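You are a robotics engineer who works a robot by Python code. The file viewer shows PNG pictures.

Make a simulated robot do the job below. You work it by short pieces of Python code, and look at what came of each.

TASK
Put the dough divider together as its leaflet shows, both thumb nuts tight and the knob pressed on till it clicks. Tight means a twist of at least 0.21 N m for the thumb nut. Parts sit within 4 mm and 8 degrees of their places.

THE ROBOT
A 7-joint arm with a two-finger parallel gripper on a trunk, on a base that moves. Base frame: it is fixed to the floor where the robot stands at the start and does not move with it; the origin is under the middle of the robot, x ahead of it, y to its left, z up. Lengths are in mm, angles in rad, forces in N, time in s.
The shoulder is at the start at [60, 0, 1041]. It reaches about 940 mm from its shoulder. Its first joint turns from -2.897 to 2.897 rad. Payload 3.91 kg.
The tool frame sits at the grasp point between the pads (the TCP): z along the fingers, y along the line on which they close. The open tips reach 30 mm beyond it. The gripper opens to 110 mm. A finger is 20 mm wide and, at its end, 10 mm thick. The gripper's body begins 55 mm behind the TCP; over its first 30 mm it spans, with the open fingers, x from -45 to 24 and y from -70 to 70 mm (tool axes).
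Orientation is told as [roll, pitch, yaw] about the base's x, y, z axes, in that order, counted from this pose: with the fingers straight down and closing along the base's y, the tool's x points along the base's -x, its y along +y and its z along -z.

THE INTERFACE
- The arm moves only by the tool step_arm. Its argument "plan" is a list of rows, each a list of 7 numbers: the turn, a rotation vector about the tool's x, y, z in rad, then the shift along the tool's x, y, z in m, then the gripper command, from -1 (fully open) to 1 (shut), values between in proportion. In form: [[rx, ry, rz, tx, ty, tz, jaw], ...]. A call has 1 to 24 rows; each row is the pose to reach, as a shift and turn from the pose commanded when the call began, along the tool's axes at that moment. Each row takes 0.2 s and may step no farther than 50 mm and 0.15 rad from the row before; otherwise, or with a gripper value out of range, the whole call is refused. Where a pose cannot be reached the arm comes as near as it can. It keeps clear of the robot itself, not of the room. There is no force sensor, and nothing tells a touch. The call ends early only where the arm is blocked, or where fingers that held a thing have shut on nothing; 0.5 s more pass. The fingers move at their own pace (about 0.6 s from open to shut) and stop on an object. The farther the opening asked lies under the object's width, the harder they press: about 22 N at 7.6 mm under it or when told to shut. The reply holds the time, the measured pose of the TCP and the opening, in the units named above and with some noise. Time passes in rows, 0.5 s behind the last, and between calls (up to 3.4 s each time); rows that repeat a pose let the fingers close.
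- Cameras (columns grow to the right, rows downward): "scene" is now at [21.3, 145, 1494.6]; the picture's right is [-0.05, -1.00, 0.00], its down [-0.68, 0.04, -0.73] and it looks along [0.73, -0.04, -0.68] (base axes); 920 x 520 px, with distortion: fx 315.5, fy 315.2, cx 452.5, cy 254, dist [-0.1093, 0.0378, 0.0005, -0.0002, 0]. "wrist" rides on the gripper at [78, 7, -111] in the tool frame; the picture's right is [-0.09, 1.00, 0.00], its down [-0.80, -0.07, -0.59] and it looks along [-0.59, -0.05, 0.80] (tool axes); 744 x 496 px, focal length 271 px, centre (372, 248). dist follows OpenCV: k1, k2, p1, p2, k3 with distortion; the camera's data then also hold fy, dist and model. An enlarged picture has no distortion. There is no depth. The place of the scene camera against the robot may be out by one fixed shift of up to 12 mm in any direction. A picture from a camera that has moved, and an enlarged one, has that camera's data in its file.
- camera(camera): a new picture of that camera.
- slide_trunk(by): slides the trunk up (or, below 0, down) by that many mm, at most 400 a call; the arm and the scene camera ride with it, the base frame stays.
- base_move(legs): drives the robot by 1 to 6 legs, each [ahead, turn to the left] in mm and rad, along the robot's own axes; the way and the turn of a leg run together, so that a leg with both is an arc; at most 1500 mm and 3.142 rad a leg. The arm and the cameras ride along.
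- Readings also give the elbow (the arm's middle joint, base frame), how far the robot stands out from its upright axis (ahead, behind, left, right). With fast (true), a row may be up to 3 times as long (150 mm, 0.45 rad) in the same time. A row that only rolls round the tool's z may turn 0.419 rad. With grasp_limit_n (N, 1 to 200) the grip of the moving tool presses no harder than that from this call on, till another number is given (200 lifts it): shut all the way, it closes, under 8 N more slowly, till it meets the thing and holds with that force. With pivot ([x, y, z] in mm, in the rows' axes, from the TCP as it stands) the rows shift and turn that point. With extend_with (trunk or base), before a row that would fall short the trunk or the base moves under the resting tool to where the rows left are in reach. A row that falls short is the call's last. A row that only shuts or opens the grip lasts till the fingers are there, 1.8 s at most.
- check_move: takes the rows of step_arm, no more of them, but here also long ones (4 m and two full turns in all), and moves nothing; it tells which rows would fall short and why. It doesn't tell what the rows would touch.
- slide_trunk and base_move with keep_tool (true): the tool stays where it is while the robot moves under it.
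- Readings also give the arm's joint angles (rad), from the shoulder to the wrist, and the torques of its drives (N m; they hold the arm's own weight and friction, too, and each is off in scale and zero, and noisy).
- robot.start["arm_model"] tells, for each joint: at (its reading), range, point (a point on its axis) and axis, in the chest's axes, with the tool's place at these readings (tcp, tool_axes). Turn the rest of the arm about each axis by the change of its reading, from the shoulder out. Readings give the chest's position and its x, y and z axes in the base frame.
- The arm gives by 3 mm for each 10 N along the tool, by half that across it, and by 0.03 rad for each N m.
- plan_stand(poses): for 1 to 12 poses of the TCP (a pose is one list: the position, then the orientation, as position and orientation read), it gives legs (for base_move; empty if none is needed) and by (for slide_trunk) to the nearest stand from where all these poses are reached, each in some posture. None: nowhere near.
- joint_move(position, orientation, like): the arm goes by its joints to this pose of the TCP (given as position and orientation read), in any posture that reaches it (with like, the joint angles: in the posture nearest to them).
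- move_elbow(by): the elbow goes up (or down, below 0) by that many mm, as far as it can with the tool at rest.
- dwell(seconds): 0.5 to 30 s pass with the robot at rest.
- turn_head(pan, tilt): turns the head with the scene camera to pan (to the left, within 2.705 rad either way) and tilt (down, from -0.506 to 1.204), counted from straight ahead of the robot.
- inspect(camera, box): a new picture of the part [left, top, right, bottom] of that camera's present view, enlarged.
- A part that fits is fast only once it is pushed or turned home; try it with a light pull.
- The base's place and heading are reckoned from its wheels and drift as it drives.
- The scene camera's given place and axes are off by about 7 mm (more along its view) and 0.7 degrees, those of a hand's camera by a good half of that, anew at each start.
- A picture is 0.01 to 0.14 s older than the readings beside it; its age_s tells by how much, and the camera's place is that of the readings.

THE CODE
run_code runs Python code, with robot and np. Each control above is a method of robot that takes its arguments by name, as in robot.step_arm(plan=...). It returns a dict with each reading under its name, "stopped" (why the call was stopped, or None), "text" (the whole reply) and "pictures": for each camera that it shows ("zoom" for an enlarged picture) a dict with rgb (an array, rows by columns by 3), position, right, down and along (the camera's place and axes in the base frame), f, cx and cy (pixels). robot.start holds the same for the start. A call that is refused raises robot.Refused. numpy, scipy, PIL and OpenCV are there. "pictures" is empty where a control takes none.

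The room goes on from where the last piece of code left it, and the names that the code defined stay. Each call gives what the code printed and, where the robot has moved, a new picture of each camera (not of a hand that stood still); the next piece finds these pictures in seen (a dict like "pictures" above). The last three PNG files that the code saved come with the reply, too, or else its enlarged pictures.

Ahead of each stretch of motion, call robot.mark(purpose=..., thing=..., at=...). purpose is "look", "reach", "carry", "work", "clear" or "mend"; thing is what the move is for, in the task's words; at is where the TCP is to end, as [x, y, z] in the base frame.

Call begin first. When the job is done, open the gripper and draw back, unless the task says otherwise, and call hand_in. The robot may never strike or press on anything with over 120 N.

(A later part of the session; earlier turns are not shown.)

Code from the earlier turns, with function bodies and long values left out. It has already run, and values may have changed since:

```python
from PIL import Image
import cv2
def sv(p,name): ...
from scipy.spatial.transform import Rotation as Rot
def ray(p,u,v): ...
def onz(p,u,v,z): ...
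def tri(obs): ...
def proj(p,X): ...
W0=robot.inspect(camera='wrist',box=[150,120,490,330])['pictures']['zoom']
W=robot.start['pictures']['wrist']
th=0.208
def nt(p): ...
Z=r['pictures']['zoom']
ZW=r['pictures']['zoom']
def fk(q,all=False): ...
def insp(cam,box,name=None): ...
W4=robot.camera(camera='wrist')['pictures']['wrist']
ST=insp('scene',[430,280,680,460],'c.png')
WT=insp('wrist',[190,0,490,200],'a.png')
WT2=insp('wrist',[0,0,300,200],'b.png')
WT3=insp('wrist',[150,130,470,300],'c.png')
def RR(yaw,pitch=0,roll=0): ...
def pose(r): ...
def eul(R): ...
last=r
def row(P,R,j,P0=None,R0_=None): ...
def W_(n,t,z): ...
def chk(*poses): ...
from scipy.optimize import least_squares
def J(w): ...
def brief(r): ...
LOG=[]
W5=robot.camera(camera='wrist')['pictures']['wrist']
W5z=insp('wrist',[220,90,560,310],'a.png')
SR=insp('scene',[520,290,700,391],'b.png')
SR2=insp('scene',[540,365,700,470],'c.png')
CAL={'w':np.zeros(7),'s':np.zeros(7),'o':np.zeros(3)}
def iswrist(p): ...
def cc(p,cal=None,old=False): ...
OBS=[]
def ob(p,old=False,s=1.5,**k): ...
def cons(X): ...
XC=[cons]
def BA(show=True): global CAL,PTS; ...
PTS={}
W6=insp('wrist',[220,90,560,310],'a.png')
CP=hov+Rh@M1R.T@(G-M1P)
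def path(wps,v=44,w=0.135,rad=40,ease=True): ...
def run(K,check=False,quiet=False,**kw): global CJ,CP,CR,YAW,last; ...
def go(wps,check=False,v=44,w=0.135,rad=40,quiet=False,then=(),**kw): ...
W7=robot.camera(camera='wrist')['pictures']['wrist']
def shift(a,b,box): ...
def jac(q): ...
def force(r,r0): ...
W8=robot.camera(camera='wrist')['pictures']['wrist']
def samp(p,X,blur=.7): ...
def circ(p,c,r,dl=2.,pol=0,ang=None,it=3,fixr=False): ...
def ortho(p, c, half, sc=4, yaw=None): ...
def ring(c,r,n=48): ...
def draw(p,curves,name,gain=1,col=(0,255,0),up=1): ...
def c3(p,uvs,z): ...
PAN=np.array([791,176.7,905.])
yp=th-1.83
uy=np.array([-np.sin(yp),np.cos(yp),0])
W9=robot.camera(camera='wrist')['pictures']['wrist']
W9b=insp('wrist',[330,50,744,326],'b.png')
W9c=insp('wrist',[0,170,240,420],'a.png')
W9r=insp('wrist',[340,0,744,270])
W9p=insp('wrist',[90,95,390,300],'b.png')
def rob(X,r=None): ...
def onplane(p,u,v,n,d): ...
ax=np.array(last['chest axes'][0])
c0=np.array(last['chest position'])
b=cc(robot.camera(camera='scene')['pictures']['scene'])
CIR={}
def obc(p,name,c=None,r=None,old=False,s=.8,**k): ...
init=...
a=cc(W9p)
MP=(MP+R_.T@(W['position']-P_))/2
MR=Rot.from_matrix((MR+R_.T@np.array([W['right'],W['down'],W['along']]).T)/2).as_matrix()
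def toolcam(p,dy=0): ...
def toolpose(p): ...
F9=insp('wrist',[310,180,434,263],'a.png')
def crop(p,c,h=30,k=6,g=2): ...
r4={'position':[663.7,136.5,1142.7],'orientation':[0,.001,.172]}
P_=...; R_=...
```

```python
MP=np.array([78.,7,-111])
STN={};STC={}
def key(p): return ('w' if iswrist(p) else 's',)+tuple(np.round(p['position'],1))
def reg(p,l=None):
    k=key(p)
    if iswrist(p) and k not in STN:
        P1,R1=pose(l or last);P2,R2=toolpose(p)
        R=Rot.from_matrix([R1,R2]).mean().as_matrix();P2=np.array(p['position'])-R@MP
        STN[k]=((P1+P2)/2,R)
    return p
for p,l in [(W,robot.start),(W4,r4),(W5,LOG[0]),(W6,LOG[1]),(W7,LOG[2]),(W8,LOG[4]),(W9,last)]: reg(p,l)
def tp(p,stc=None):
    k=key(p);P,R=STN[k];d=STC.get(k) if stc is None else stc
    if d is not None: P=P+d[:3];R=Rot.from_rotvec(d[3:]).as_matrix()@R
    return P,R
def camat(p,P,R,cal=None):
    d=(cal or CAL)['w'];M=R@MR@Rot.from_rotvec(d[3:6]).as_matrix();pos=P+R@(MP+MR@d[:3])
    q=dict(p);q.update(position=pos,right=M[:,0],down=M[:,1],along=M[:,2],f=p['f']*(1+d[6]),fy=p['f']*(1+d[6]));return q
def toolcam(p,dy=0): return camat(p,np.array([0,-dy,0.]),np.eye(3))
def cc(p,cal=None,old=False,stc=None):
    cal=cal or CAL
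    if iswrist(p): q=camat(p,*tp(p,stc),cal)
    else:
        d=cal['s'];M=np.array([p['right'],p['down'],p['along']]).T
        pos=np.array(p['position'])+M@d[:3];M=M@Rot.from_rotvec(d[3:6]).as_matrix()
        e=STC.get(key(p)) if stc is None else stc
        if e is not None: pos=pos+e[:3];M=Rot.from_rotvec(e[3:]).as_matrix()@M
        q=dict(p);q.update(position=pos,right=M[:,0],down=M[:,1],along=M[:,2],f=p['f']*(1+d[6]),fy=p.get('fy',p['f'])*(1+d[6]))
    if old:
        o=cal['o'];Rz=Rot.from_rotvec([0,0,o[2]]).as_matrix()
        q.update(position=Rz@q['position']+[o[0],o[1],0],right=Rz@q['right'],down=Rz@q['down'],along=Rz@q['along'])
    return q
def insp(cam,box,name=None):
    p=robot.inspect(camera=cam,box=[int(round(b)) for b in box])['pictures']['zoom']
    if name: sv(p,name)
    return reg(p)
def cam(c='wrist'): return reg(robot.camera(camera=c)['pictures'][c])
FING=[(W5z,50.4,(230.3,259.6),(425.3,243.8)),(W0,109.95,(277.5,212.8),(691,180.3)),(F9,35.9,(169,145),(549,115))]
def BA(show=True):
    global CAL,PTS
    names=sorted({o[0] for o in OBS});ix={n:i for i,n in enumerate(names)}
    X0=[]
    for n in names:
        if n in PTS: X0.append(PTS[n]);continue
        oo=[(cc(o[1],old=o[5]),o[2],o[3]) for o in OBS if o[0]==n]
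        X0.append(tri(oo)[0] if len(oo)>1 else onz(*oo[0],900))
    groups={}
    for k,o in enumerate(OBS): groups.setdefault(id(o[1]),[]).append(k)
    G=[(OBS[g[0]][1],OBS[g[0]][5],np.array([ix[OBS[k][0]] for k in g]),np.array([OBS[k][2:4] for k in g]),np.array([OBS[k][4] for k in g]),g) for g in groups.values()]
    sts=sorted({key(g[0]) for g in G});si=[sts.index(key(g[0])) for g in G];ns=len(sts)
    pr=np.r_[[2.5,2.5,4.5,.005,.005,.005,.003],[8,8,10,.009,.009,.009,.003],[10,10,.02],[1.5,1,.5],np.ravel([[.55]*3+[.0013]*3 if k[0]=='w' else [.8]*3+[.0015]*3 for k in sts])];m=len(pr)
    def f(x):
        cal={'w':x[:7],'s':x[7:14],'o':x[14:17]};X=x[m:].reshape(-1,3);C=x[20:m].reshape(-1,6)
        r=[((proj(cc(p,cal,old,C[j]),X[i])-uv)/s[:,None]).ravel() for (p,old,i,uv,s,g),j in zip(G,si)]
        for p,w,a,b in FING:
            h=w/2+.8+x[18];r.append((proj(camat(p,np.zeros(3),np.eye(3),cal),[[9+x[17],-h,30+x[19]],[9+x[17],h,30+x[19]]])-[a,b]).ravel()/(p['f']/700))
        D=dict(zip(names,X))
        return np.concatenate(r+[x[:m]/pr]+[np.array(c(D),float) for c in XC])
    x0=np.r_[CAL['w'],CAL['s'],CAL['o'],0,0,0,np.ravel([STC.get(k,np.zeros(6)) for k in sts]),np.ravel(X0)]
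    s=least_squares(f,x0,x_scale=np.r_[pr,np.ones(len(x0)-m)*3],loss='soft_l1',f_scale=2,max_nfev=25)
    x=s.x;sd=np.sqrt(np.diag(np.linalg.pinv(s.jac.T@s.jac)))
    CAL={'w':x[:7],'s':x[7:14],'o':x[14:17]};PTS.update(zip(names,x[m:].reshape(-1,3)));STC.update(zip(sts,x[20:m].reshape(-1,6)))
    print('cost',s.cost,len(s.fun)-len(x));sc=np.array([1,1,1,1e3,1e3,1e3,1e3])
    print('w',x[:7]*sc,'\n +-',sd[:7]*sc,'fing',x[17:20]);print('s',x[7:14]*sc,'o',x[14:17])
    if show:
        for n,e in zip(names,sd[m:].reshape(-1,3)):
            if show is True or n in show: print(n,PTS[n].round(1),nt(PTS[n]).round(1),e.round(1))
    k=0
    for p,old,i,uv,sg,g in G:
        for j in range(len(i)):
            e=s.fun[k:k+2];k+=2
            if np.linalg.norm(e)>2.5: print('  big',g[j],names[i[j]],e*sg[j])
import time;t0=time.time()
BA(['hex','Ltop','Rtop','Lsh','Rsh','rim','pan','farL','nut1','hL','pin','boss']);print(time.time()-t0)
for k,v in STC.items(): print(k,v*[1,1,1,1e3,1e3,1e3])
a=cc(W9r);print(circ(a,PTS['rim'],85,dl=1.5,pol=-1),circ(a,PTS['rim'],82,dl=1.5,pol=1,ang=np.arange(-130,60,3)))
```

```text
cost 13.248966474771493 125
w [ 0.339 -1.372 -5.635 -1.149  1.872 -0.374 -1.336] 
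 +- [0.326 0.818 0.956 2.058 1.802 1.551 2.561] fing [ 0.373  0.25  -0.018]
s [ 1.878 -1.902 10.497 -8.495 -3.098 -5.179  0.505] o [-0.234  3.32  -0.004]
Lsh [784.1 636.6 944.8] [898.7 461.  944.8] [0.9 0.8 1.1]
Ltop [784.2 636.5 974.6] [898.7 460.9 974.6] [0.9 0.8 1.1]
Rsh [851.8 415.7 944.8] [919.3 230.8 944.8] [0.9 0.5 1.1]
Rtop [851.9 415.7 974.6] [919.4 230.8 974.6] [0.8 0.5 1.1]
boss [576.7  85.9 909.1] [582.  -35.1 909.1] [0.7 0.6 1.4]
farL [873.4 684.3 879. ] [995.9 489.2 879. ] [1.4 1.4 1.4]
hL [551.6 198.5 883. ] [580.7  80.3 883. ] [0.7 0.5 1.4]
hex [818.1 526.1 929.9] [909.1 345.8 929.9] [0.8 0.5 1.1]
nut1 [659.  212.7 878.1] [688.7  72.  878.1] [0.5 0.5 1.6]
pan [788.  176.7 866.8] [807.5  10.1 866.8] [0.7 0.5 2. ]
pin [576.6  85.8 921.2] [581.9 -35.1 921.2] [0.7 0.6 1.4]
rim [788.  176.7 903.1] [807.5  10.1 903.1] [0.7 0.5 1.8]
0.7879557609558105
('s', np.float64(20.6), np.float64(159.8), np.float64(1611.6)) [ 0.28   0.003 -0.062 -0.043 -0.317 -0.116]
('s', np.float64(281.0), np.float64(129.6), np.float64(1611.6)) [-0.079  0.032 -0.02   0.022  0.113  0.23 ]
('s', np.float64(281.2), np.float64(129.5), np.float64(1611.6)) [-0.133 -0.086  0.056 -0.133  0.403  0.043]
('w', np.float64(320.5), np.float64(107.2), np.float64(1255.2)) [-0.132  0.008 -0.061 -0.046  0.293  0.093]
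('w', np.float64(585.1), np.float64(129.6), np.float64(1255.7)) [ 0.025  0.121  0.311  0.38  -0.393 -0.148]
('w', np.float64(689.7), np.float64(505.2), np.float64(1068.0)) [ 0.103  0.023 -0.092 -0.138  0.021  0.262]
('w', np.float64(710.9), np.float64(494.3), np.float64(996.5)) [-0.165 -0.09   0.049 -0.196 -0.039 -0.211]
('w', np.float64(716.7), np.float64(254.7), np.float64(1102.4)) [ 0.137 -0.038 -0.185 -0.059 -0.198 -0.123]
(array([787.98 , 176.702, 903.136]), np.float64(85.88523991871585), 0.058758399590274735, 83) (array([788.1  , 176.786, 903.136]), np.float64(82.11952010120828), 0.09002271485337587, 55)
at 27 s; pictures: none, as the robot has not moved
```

```python
PAN=PTS['rim'].copy();GP=np.r_[(PAN-uy*83.7)[:2],900.5]
robot.mark(purpose='reach',thing='pan',at=list(GP))
go([(GP+[0,0,45],yp,J(30)),(GP,yp,J(24))],v=25,rad=10,then=[1,1])
WP0=insp('wrist',[340,0,744,270])
HEX=PTS['hex'].copy();y2=-.71;uy2=np.array([-np.sin(y2),np.cos(y2),0]);PP=np.r_[(HEX-uy2*83.7)[:2],916]
robot.mark(purpose='carry',thing='pan',at=list(PP))
go([(GP+[0,0,60],yp,1)],v=25)
WP1=insp('wrist',[340,50,744,320],'a.png')
```

```text
t 28.9 stopped None P [704.8 180.8 901.8] nt [726.944  31.359 901.8  ] o [0.0, 0.001, -1.615] w 3.8 
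 q [-0.482, 0.689, -0.166, 2.152, 0.342, 0.323, 1.815] tau [0.04, -16.1, -1.17, -4.49, 0.17, 0.42, 0.1] elbow nt [ 582.597   18.593 1427.4  ] chest [287.8, -32.2, 1158.7]
 rows 8 err [ 0.406 -0.141  1.3  ] [ 0.001 -0.     0.007]
t 30.3 stopped None P [706.9 181.8 961.8] nt [729.206  31.904 961.8  ] o [-0.001, 0.001, -1.623] w 3.8 
 q [-0.557, 0.55, -0.255, 2.155, 0.298, 0.469, 1.868] tau [-0.08, -16.77, -1.61, -6.94, -0.12, -0.55, 0.01] elbow nt [ 539.25    14.659 1464.5  ] chest [288.1, -32.0, 1158.7]
 rows 4 err [2.506 0.859 1.3  ] [ 0.001  0.001 -0.001]
at 30 s; pictures: scene, wrist, a.png
```

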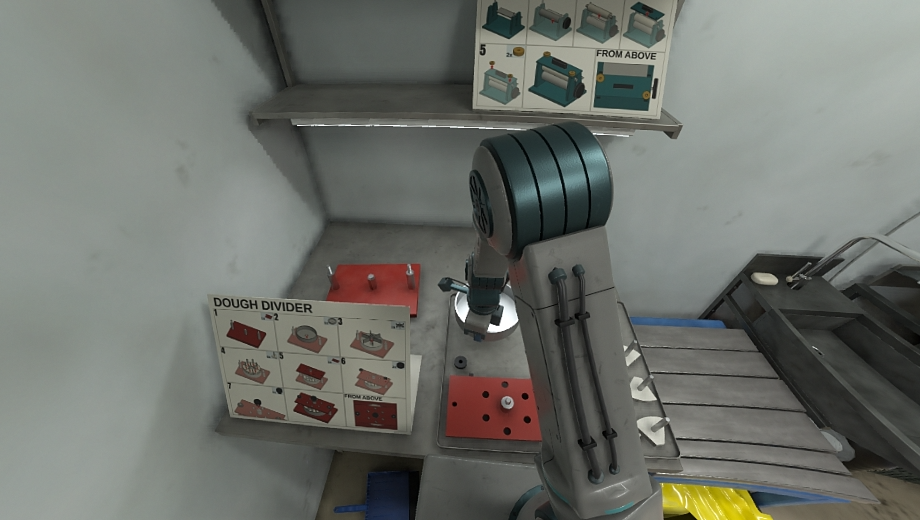

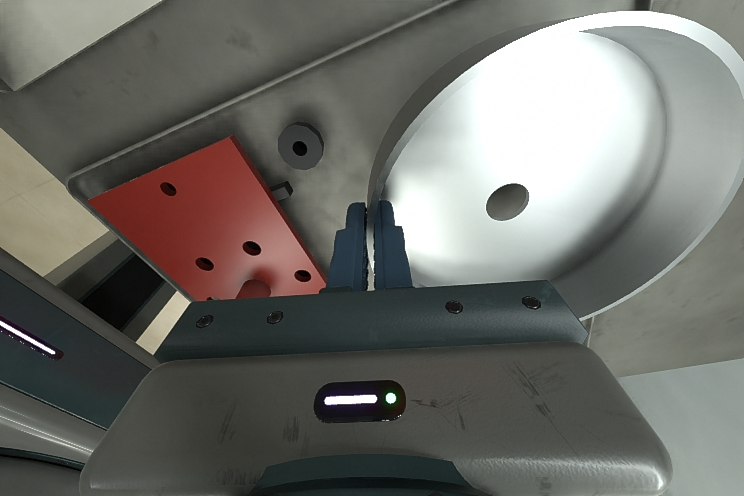

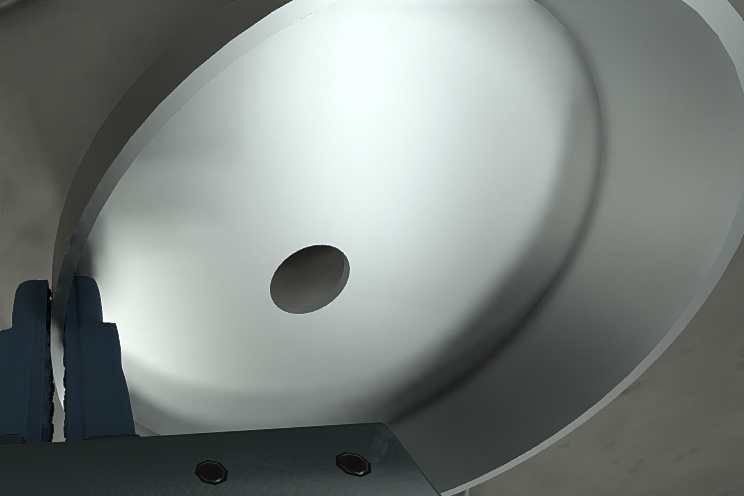

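```python
WP1r=insp('wrist',[340,0,744,270])
for p in (WP0,WP1r):
    a=toolcam(p);print(circ(a,[0,84,34],12.6,dl=2.5,pol=1),circ(a,[0,84,-2.5],85.9,dl=2.5,pol=-1,ang=np.arange(-70,150,3)))
draw(toolcam(WP1r),[ring([0,84,34],12.6),ring([0,84,-2.5],85.9),ring([0,84,-2.5],82.1)],'a.png')
wps=[(GP+[0,0,150],yp+.1,1),(np.r_[PP[:2],1050],y2,1),(np.r_[PP[:2],992],y2,1)]
go(wps,check=True)
```

```text
(array([-0.359, 83.321, 34.   ]), np.float64(12.675820488289224), 0.03335719009368798, 90) (array([-0.135, 82.937, -2.5  ]), np.float64(85.11701588092805), 0.03206951655246115, 44)
(array([-0.619, 83.121, 34.   ]), np.float64(12.64752965759208), 0.03623941905975947, 90) (array([-0.059, 82.759, -2.5  ]), np.float64(84.6659974697164), 0.05235478506175184, 46)
11 every row is in reach
at 30 s; pictures: scene, wrist, a.png
```

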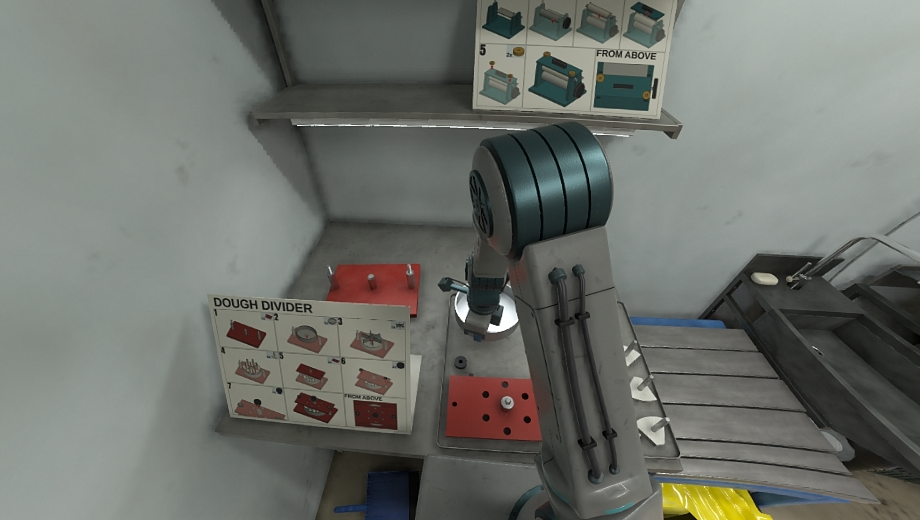

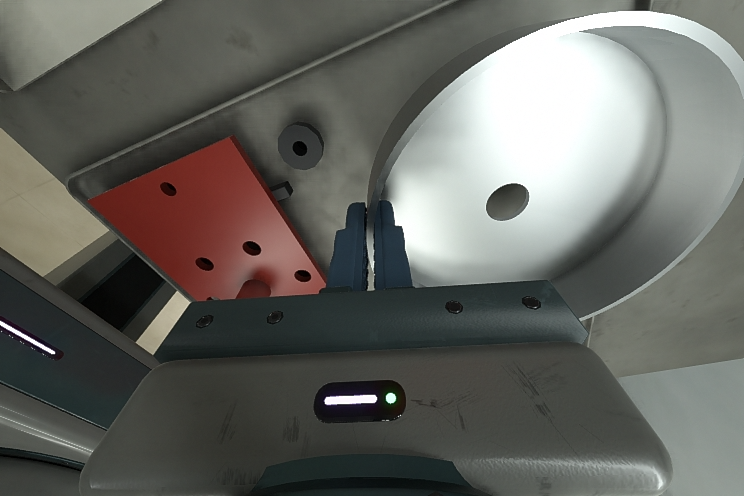

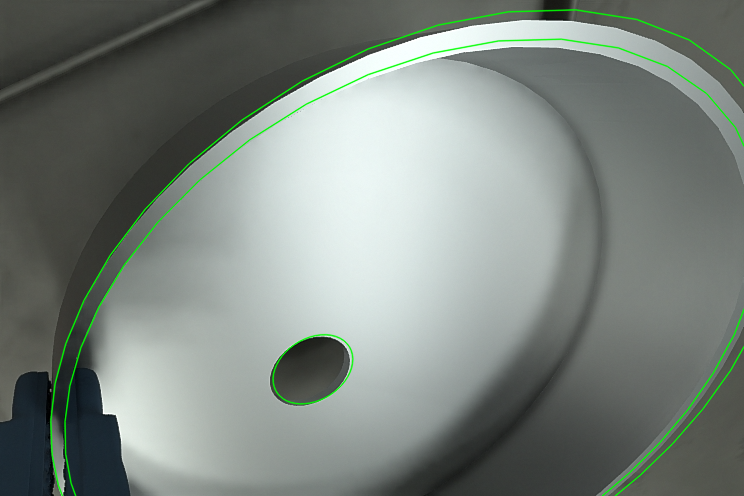

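```python
PP=np.r_[(HEX-uy2*83.5)[:2],917]
wps=[(W_(830,60,1055),yp+.3,1),(np.r_[PP[:2],1050],y2,1),(np.r_[PP[:2],978],y2,1)]
go(wps,v=[44,44,25],rad=[60,25])
W10=cam();W10z=insp('wrist',[440,150,580,250],'a.png')
print(tp(W10)[0]-CP)
draw(cc(W10),[ring(PTS['Ltop'],4),ring(PTS['Lsh'],12),ring(PTS['Rtop'],4),ring(PTS['Rsh'],12),ring(HEX,9)],'b.png',up=1.5)
S10=insp('scene',[290,220,450,330],'c.png')
```

```text
t 33.5 stopped None P [762.1 462.3 977.6] nt [841.14  294.959 977.6  ] o [-0.006, -0.003, -0.712] w 3.8 
 q [-0.721, 0.941, -0.056, 1.239, 0.051, 0.969, 1.545] tau [0.23, -25.71, -0.62, -11.7, 0.03, -0.34, -0.02] elbow nt [ 591.864  113.832 1353.2  ] chest [288.1, -31.8, 1159.5]
 rows 13 err [-1.598 -0.446 -0.4  ] [-0.007  0.002 -0.002]
[-1.897 -0.981  0.189]
at 33 s; pictures: scene, wrist, a.png, b.png, c.png
```

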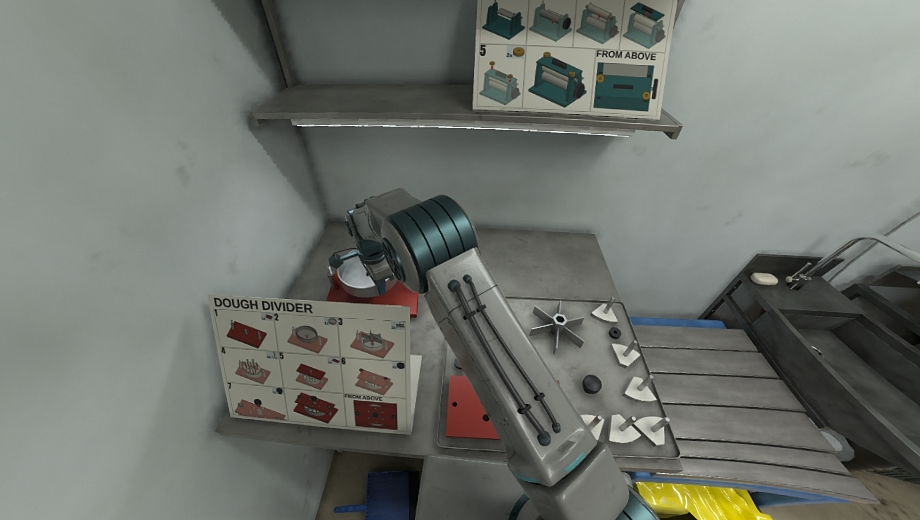

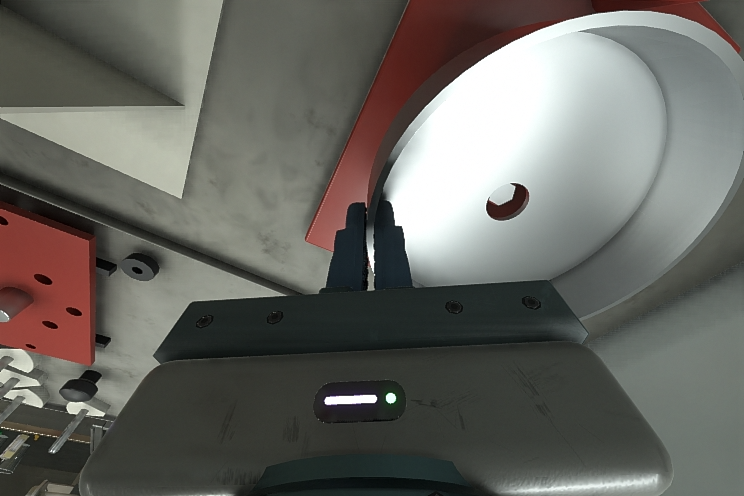

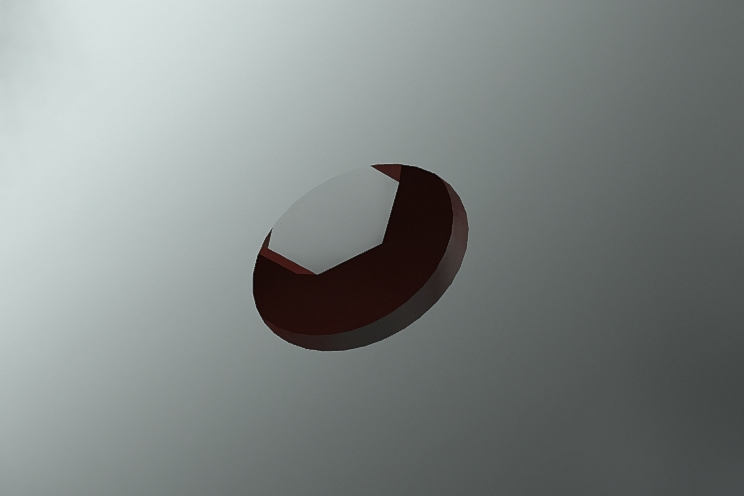

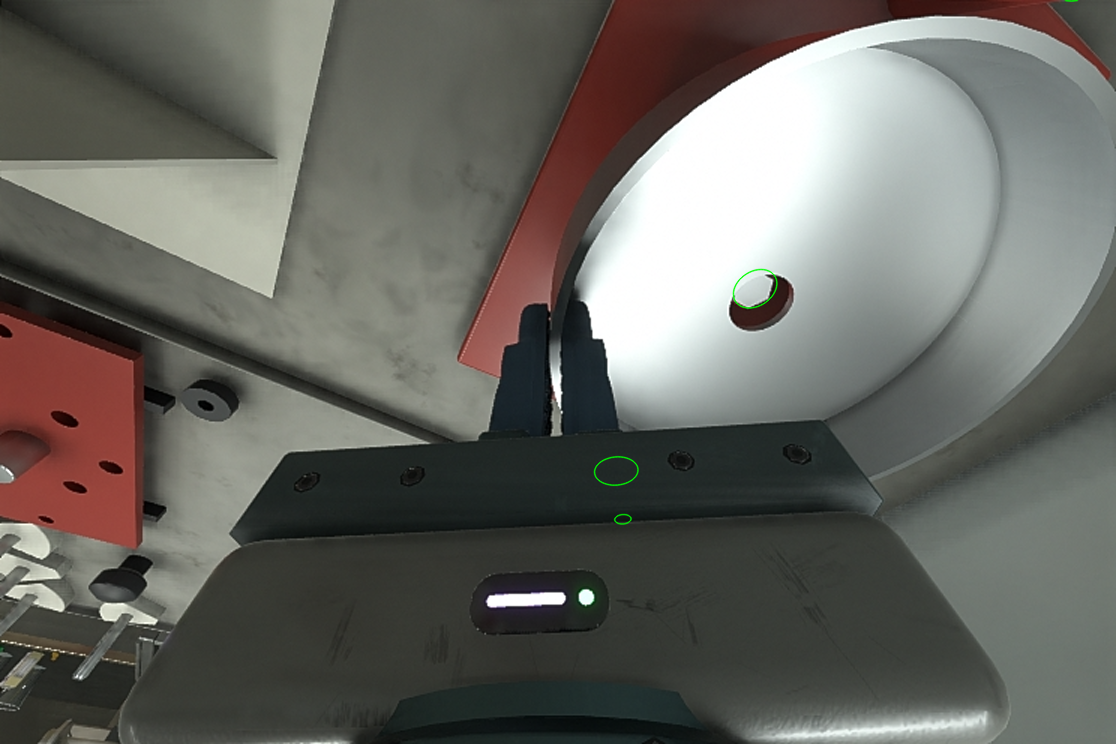

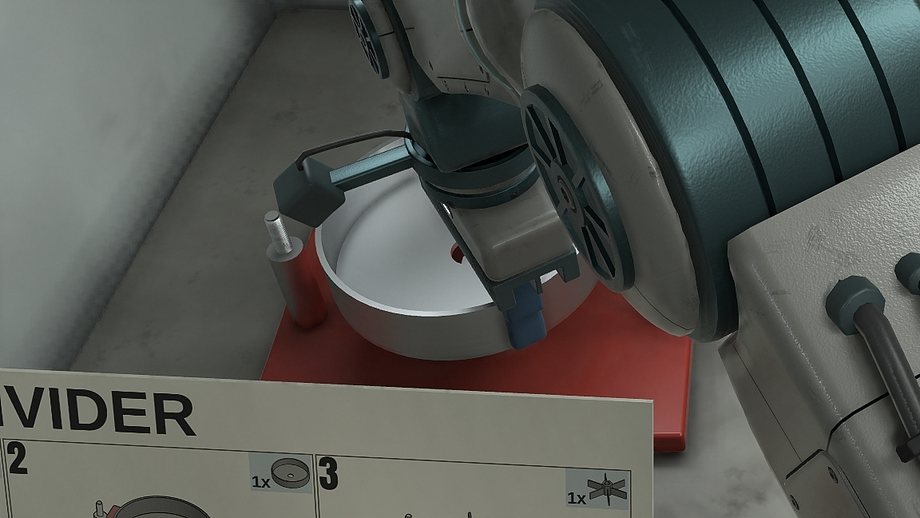

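```python
a=cc(W10z)
V=np.array([onz(a,*uv,HEX[2]) for uv in [(268,248),(317,274.5),(382.5,243),(399.5,182)]])
c,r=c3(a,[(268,248),(317,274.5),(382.5,243),(399.5,182)],HEX[2]);print(c,r,(V[0]+V[3])/2,HEX,np.degrees(np.arctan2(*(V-c)[:,1::-1].T))%60,np.degrees(.297))
h=circ(toolcam(W10z),[-1,83.6,35],12.7,dl=1.5,pol=1);print(h)
P_,R_=tp(W10z);print('hole',P_+R_@h[0])
```

```text
[818.461 525.35  929.939] 8.643082866490857 [818.439 525.347 929.939] [818.126 526.069 929.939] [17.108 16.54  17.25  17.39 ] 17.01684651538545
(array([-1.202, 83.736, 35.   ]), np.float64(12.767298419809062), 0.0232507416355201, 76)
hole [817.343 524.157 942.684]
at 33 s; pictures: none, as the robot has not moved
```

```python
RF=last
C1=CP+[1.0,1.3,0]
go([(C1+[0,0,-5],y2,1),(C1+[0,0,-22],y2,1)],v=5,rad=2)
print(force(last,RF))
W11z=insp('wrist',[440,150,580,250],'a.png');print(tp(W11z)[0]-CP)
h=circ(toolcam(W11z),[-1,83.6,35],12.7,dl=1.5,pol=1);print(h)
```

```text
t 34.9 stopped None P [765.1 463.3 955.4] nt [844.282 295.318 955.4  ] o [0.0, -0.003, -0.713] w 3.8 
 q [-0.723, 0.977, -0.056, 1.234, 0.052, 0.93, 1.545] tau [0.34, -25.61, -0.37, -12.8, 0.06, -1.13, -0.06] elbow nt [ 596.291  120.767 1336.9  ] chest [288.1, -31.8, 1159.5]
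 rows 6 err [ 0.402 -0.746 -0.6  ] [-0.002 -0.002 -0.003]
[ 2.499  3.052 -1.404]
[-0.708 -0.474 -0.55 ]
(array([-1.303, 83.741, 35.   ]), np.float64(12.759347743908302), 0.023696200495937347, 75)
at 35 s; pictures: scene, wrist, a.png
```

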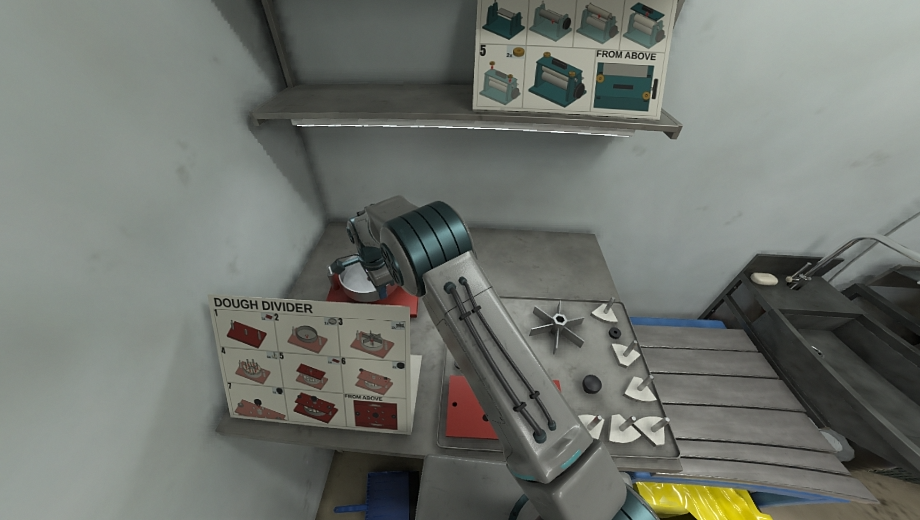

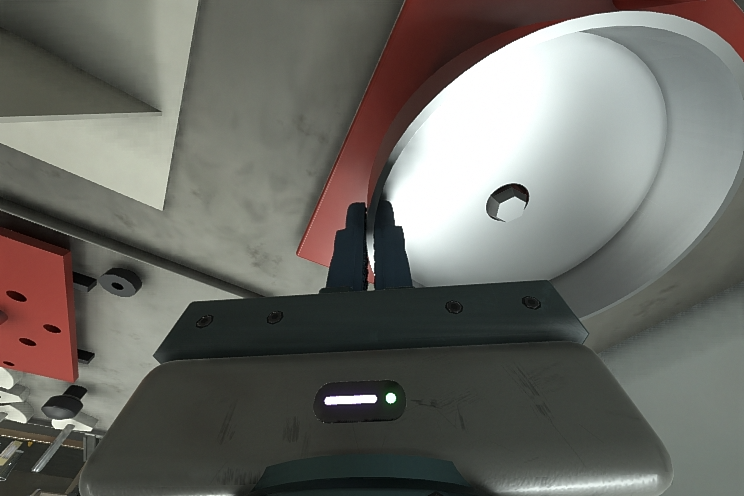

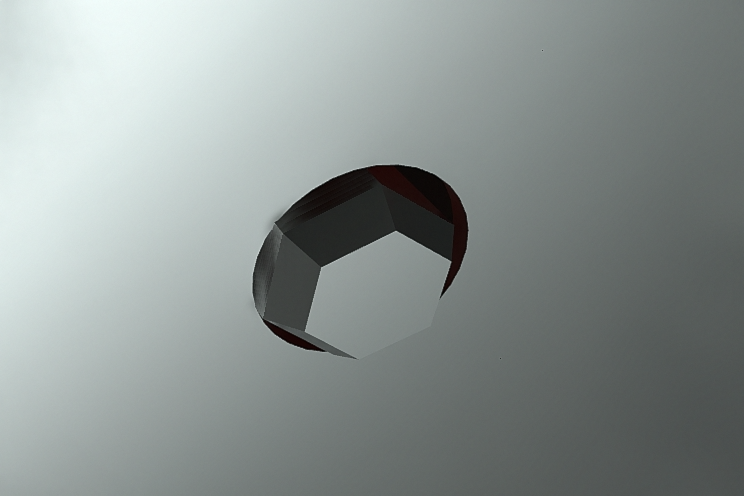

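```python
RF=last
C1=CP-uy2*.7
go([(np.r_[C1[:2],945],y2,1),(np.r_[C1[:2],916.5],y2,1)],v=9,rad=2)
print(force(last,RF))
W12=cam();W12z=insp('wrist',[440,150,620,290],'a.png');print(tp(W12)[0]-CP)
```

```text
t 36.2 stopped None P [764.9 464.  920.8] nt [844.231 296.044 920.8  ] o [0.002, 0.0, -0.71] w 3.8 
 q [-0.717, 1.038, -0.052, 1.23, 0.058, 0.871, 1.536] tau [0.36, -22.31, -0.05, -9.67, 0.17, -0.7, -0.04] elbow nt [ 606.228  123.78  1318.3  ] chest [287.0, -30.6, 1159.5]
 rows 6 err [0.658 0.485 4.3  ] [ 0.002 -0.001  0.   ]
[-2.906 -3.111 -3.798]
[0.177 0.5   3.44 ]
at 36 s; pictures: scene, wrist, a.png
```

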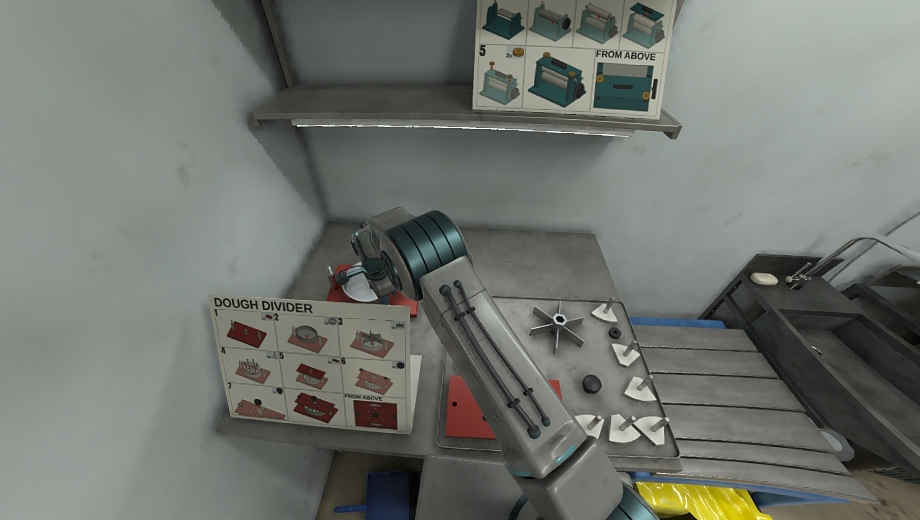

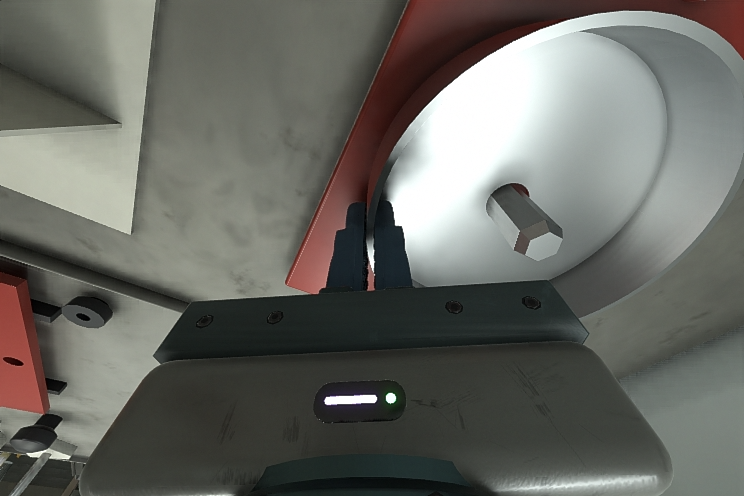

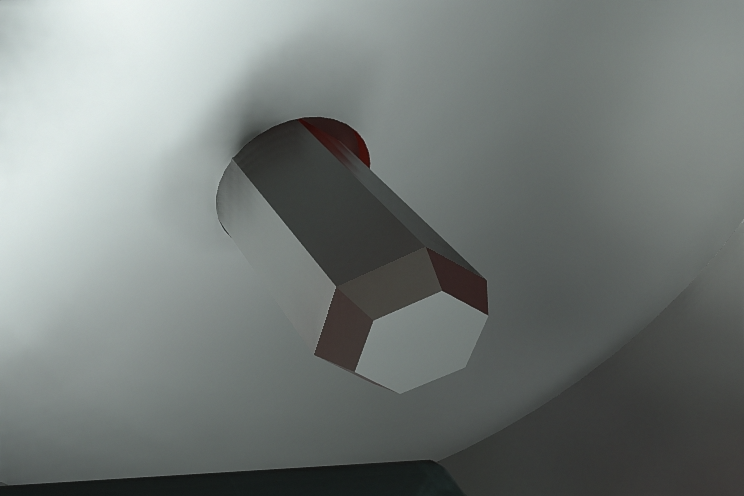

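```python
a=cc(SR);b=cc(WT3)
for nm,u1,u2 in [('nearTop',(180,279),(258,177)),('nearBot',(164,309),(274,155)),('NRtop',(313,249),(158,224)),('NRbot',(296,280),(179,200)),('NLtop',(55,183),(375,244)),('NLbot',(46,218),(382,219)),('FLtop',(72,76),(379,338)),('FLbot',(61,108),(385,312))]:
    X,e=tri([(a,*u1),(b,*u2)]);print(nm,nt(X),e[0])
for z in (900,905,910,915,920): print(z,nt(onz(a,194,141,z)),np.linalg.norm(onz(a,157,135,z)-onz(a,230,148,z)),np.linalg.norm(onz(a,171,137,z)-onz(a,217,146,z)))
tips=np.array([nt(onz(a,*uv,899)) for uv in [(180,279),(313,249),(313,133),(193,51),(72,76),(55,183)]]);c=tips.mean(0);print(c,np.linalg.norm(tips-c,axis=1),np.degrees(np.arctan2(*(tips-c)[:,1::-1].T)))
draw(cc(SR),[],'a.png',1.6)
```

```text
nearTop [ 732.62  -169.746  893.05 ] 0.07772626986348243
nearBot [ 729.137 -166.558  867.082] 0.06575205552705951
NRtop [ 754.844 -244.26   894.896] 0.028202823631429428
NRbot [ 752.971 -243.084  864.702] 0.48870765377579706
NLtop [ 784.266 -108.396  898.694] 0.04984663345098295
NLbot [ 783.786 -109.498  863.814] 0.1876810251353613
FLtop [ 872.276 -131.302  882.324] 0.19215063432725013
FLbot [ 858.958 -125.776  867.679] 0.03348153772813892
900 [ 817.281 -190.645  900.   ] 40.53317684108731 25.530208326394664
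905 [ 813.693 -188.816  905.   ] 40.246036335453695 25.349350138137805
910 [ 810.104 -186.987  910.   ] 39.95889582982005 25.168491949881023
915 [ 806.515 -185.158  915.   ] 39.671755324186464 24.987633761624192
920 [ 802.927 -183.329  920.   ] 39.384614818552805 24.806775573367354
[ 806.213 -184.675  899.   ] [78.872 79.04  78.935 79.434 78.701 79.45 ] [ 167.67  -133.     -73.634  -12.707   47.327  106.163]
at 36 s; pictures: a.png
```

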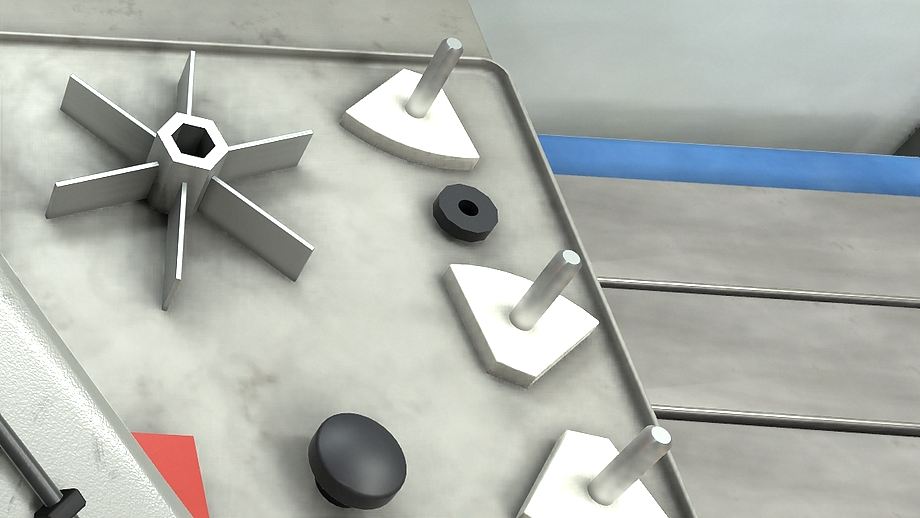

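```python
robot.mark(purpose='clear',thing='pan',at=list(np.r_[CP[:2],1050]))
go([(CP+[0,0,2],y2,J(26))],then=[J(26)],quiet=True)
robot.mark(purpose='reach',thing='knife star',at=list(W_(807,-185,930)))
wps=[(np.r_[CP[:2],1060],y2,J(26)),(W_(800,0,1070),-.2,J(60)),(W_(675,-355,1040),.225,J(60))]
go(wps,rad=[50,100])
W13=cam();W13a=insp('wrist',[200,0,620,280],'a.png');W13b=insp('wrist',[400,0,744,230],'b.png')
S13=insp('scene',[300,245,450,330],'c.png');S13f=cam('scene')
print(last['robot x, y, heading'],nt(np.r_[last['robot x, y, heading'][:2],0]))
```

```text
t 41.3 stopped None P [ 735.9 -207.5 1041.6] nt [ 677.189 -354.993 1041.6  ] o [0.003, -0.004, 0.228] w 59.6 
 q [0.607, 0.396, -0.016, 2.066, 0.016, 0.677, -0.688] tau [0.03, -14.58, -0.5, -7.41, -0.09, -0.05, 0.0] elbow nt [ 482.597 -200.99  1493.4  ] chest [288.2, -31.9, 1158.5]
 rows 20 err [2.14  0.458 1.6  ] [ 0.004 -0.003  0.003]
[287.3, -32.1, 0.176] [274.479 -90.737   0.   ]
at 41 s; pictures: scene, wrist, a.png, b.png, c.png
```

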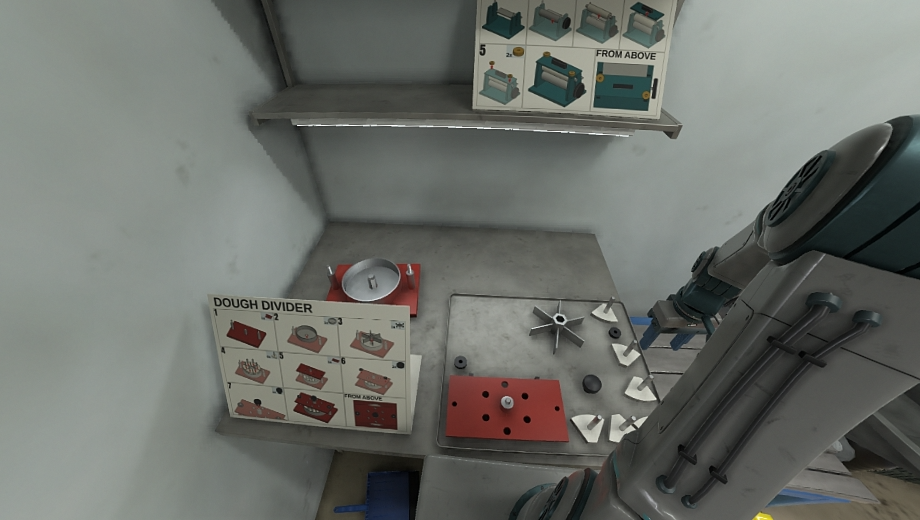

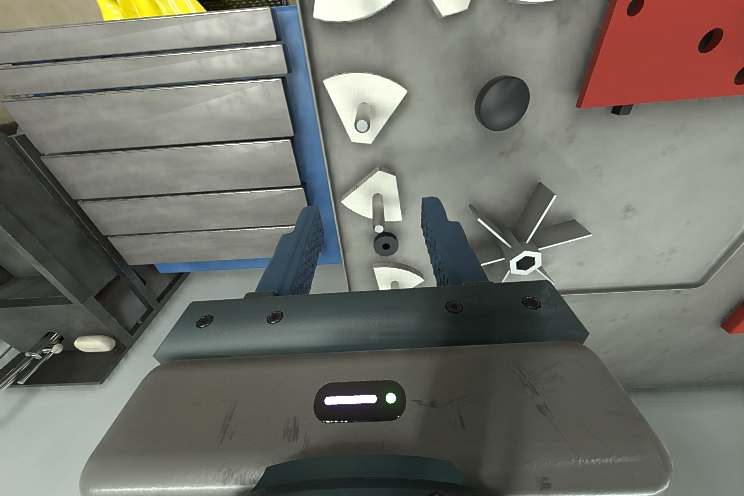

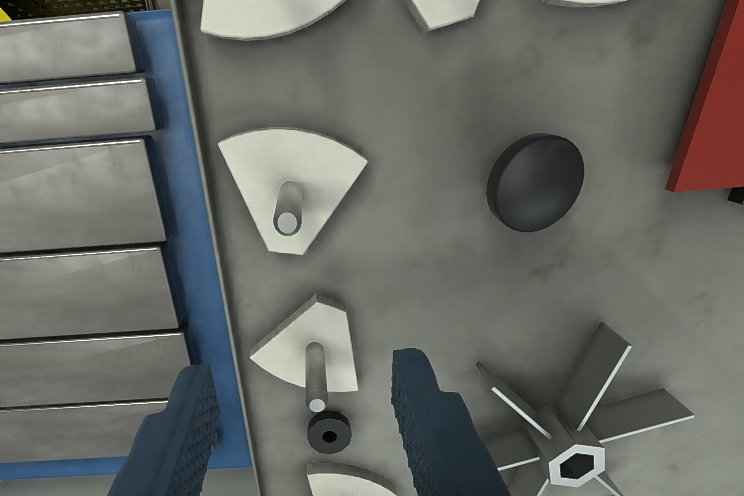

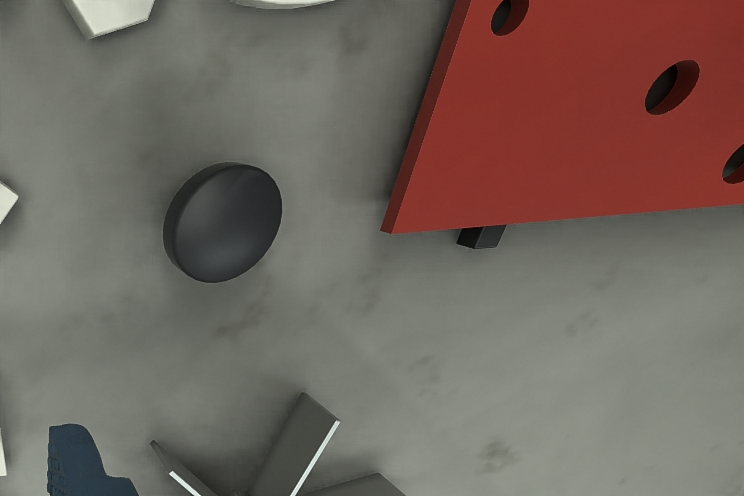

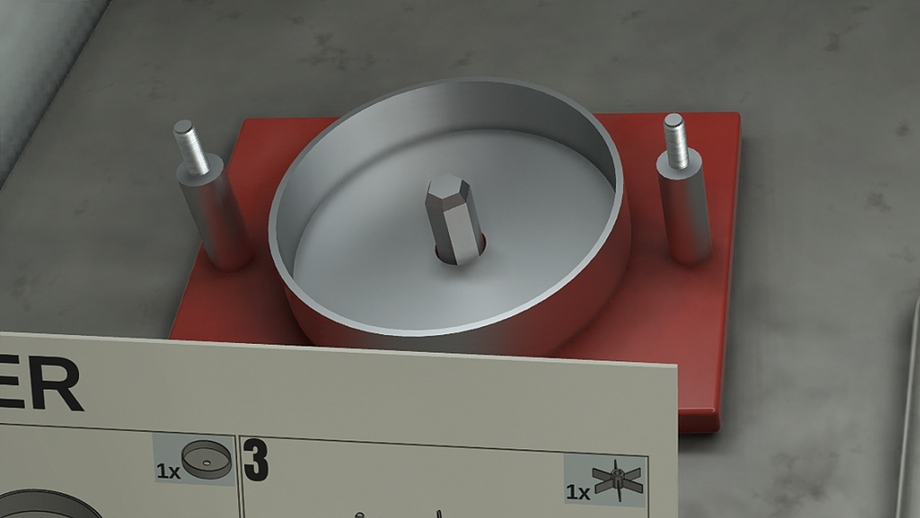

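```python
W13c=insp('wrist',[300,55,450,155],'a.png');W13d=insp('wrist',[455,170,620,280],'b.png');W13e=insp('wrist',[310,160,460,260],'c.png')
W13k=insp('wrist',[440,60,566,144])
obc(W13b,'hR',dl=1.5,r=5.7);obc(W13b,'hFR',dl=1.5,r=8.1);obc(W13e,'nut2',r=5.2,dl=2.5,pol=1,c=onz(cc(W13a),329,436,878));obc(W13c,'s4',r=4.5,dl=1.2,pol=-1,c=onz(cc(W13a),287,223,941))
obc(W13e,'s5',r=4.5,dl=1.2,pol=-1,c=onz(cc(W13a),317,405,941));ob(SR,s5=(571,258),hub=(194,141),s6=(453,44));ob(W13a,hub=(577,465));ob(WT3,s6=(75,409))
ob(W13a,w4a=(218.5,143),w4b=(367.5,161),w4c=(302.5,254.5),w4d=(269,252));ob(SR2,w4a=(622,178),w4b=(467,137),w4c=(508,64),w4d=(546,71));ob(WT2,w4a=(157,283),w4b=(308,289),w4c=(299,382),w4d=(264,380))
PTS.pop('s6',None)
XC.append(lambda X:[(X[a][2]-X['s4'][2])/.2 for a in ('s5','s6')]+[(X[a][2]-X['w4a'][2])/.2 for a in ('w4b','w4c','w4d')])
BA(['s1','s2','s4','s5','s6','hub','nut2','w4a','w4b','w4c','w4d','hex','hR'])
```

```text
hR [602.2 -24.2 883. ] 5.75 0.04 61
hFR [612.4  49.9 883. ] 8.32 0.12 63
nut2 [ 854.5 -171.6  878. ] 5.31 0.03 90
s4 [ 701.7 -218.9  941. ] 4.04 0.02 90
s5 [ 789.5 -192.5  941. ] 4.06 0.03 90
cost 20.508624708082454 153
w [ 0.368 -1.381 -5.902 -2.038  1.983 -1.552 -0.291] 
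 +- [0.266 0.799 0.902 1.934 1.424 1.215 2.248] fing [ 0.258  0.276 -0.053]
s [ 2.164 -1.711 12.724 -8.198 -3.822 -6.878 -0.071] o [ 0.982  3.243 -0.004]
hR [602.4 -26.1 884.5] [ 584.1 -149.9  884.5] [0.6 0.5 1.1]
hex [817.6 525.9 930.5] [908.5 345.7 930.5] [0.8 0.5 1.1]
hub [828.2 -13.7 914.9] [ 807.5 -184.5  914.9] [1.3 0.9 1.8]
nut2 [ 853.1 -172.2  879.6] [ 799.2 -344.6  879.6] [0.9 0.6 1.3]
s1 [581.1 -99.5 942.5] [ 548.  -217.3  942.5] [0.7 0.7 1.3]
s2 [ 596.1 -169.2  942.5] [ 548.3 -288.7  942.5] [0.8 0.8 1.3]
s4 [ 701.2 -219.2  942.5] [ 640.8 -359.3  942.5] [0.7 0.6 1.2]
s5 [ 788.3 -192.9  942.5] [ 731.5 -351.6  942.5] [0.8 0.6 1.3]
s6 [ 915.2 -147.9  942.5] [ 864.9 -333.7  942.5] [1.4 1.  1.3]
w4a [ 684.  -257.1  877.8] [ 616.1 -392.8  877.8] [0.9 0.9 1.4]
w4b [ 681.6 -182.1  877.8] [ 629.3 -318.9  877.8] [0.8 0.7 1.4]
w4c [ 731.3 -208.6  877.8] [ 672.4 -355.1  877.8] [0.9 0.8 1.4]
w4d [ 732.3 -227.6  877.8] [ 669.5 -374.   877.8] [0.9 0.8 1.4]
at 41 s; pictures: a.png, b.png, c.png
```

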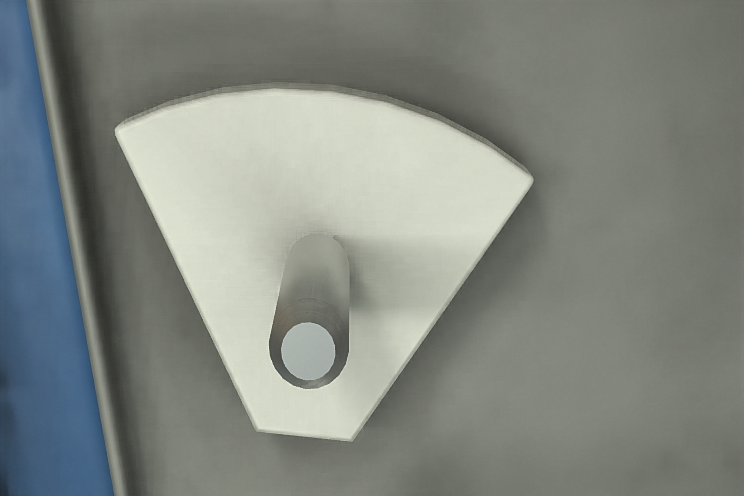

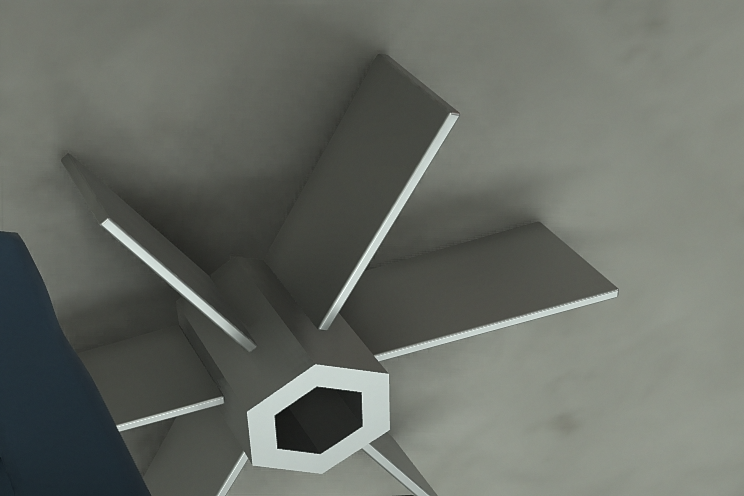

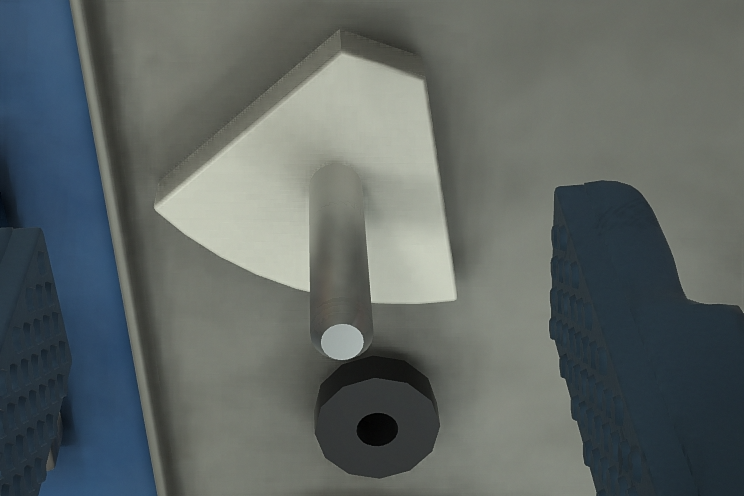

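```python
r=robot.base_move(legs=[[-139,0],[0,0.245]]);last=r;print(r['text']);print(nt(np.r_[r['robot x, y, heading'][:2],0]),r['robot x, y, heading'][2]-th)
S14=cam('scene');S14a=insp('scene',[380,240,740,443],'a.png');S14b=insp('scene',[330,380,579,520],'b.png')
draw(cc(S14a),[ring(PTS[n],6) for n in ('Ltop','Rtop','hex','hL','hR','nut1','hub','pin','s1')],'a.png')
```

```text
time_s: 43.7
position: [628.2, -119.0, 1040.4]
orientation: [0.001, -0.004, 0.471]
width: 59.6
joint angles: [0.606, 0.398, -0.017, 2.065, 0.014, 0.677, -0.686]
joint torques: [0.31, -14.04, -0.07, -7.89, 0.04, 0.04, -0.03]
elbow: [383.1, -67.7, 1495.6]
trunk travel left (down, up): [-603.0, 7.0]
robot x, y, heading: [151.7, -60.3, 0.417]
stands out: [471.0, 251.0, 258.0, 309.0]
chest position: [150.4, -56.2, 1159.1]
chest axes: [[0.9143, 0.405, 0.0], [-0.405, 0.9143, 0.0], [0.0, 0.0, 1.0]]
head pan, tilt: [0.099, 0.75]
[135.978 -90.327   0.   ] 0.209
at 44 s; pictures: scene, wrist, b.png, a.png
```

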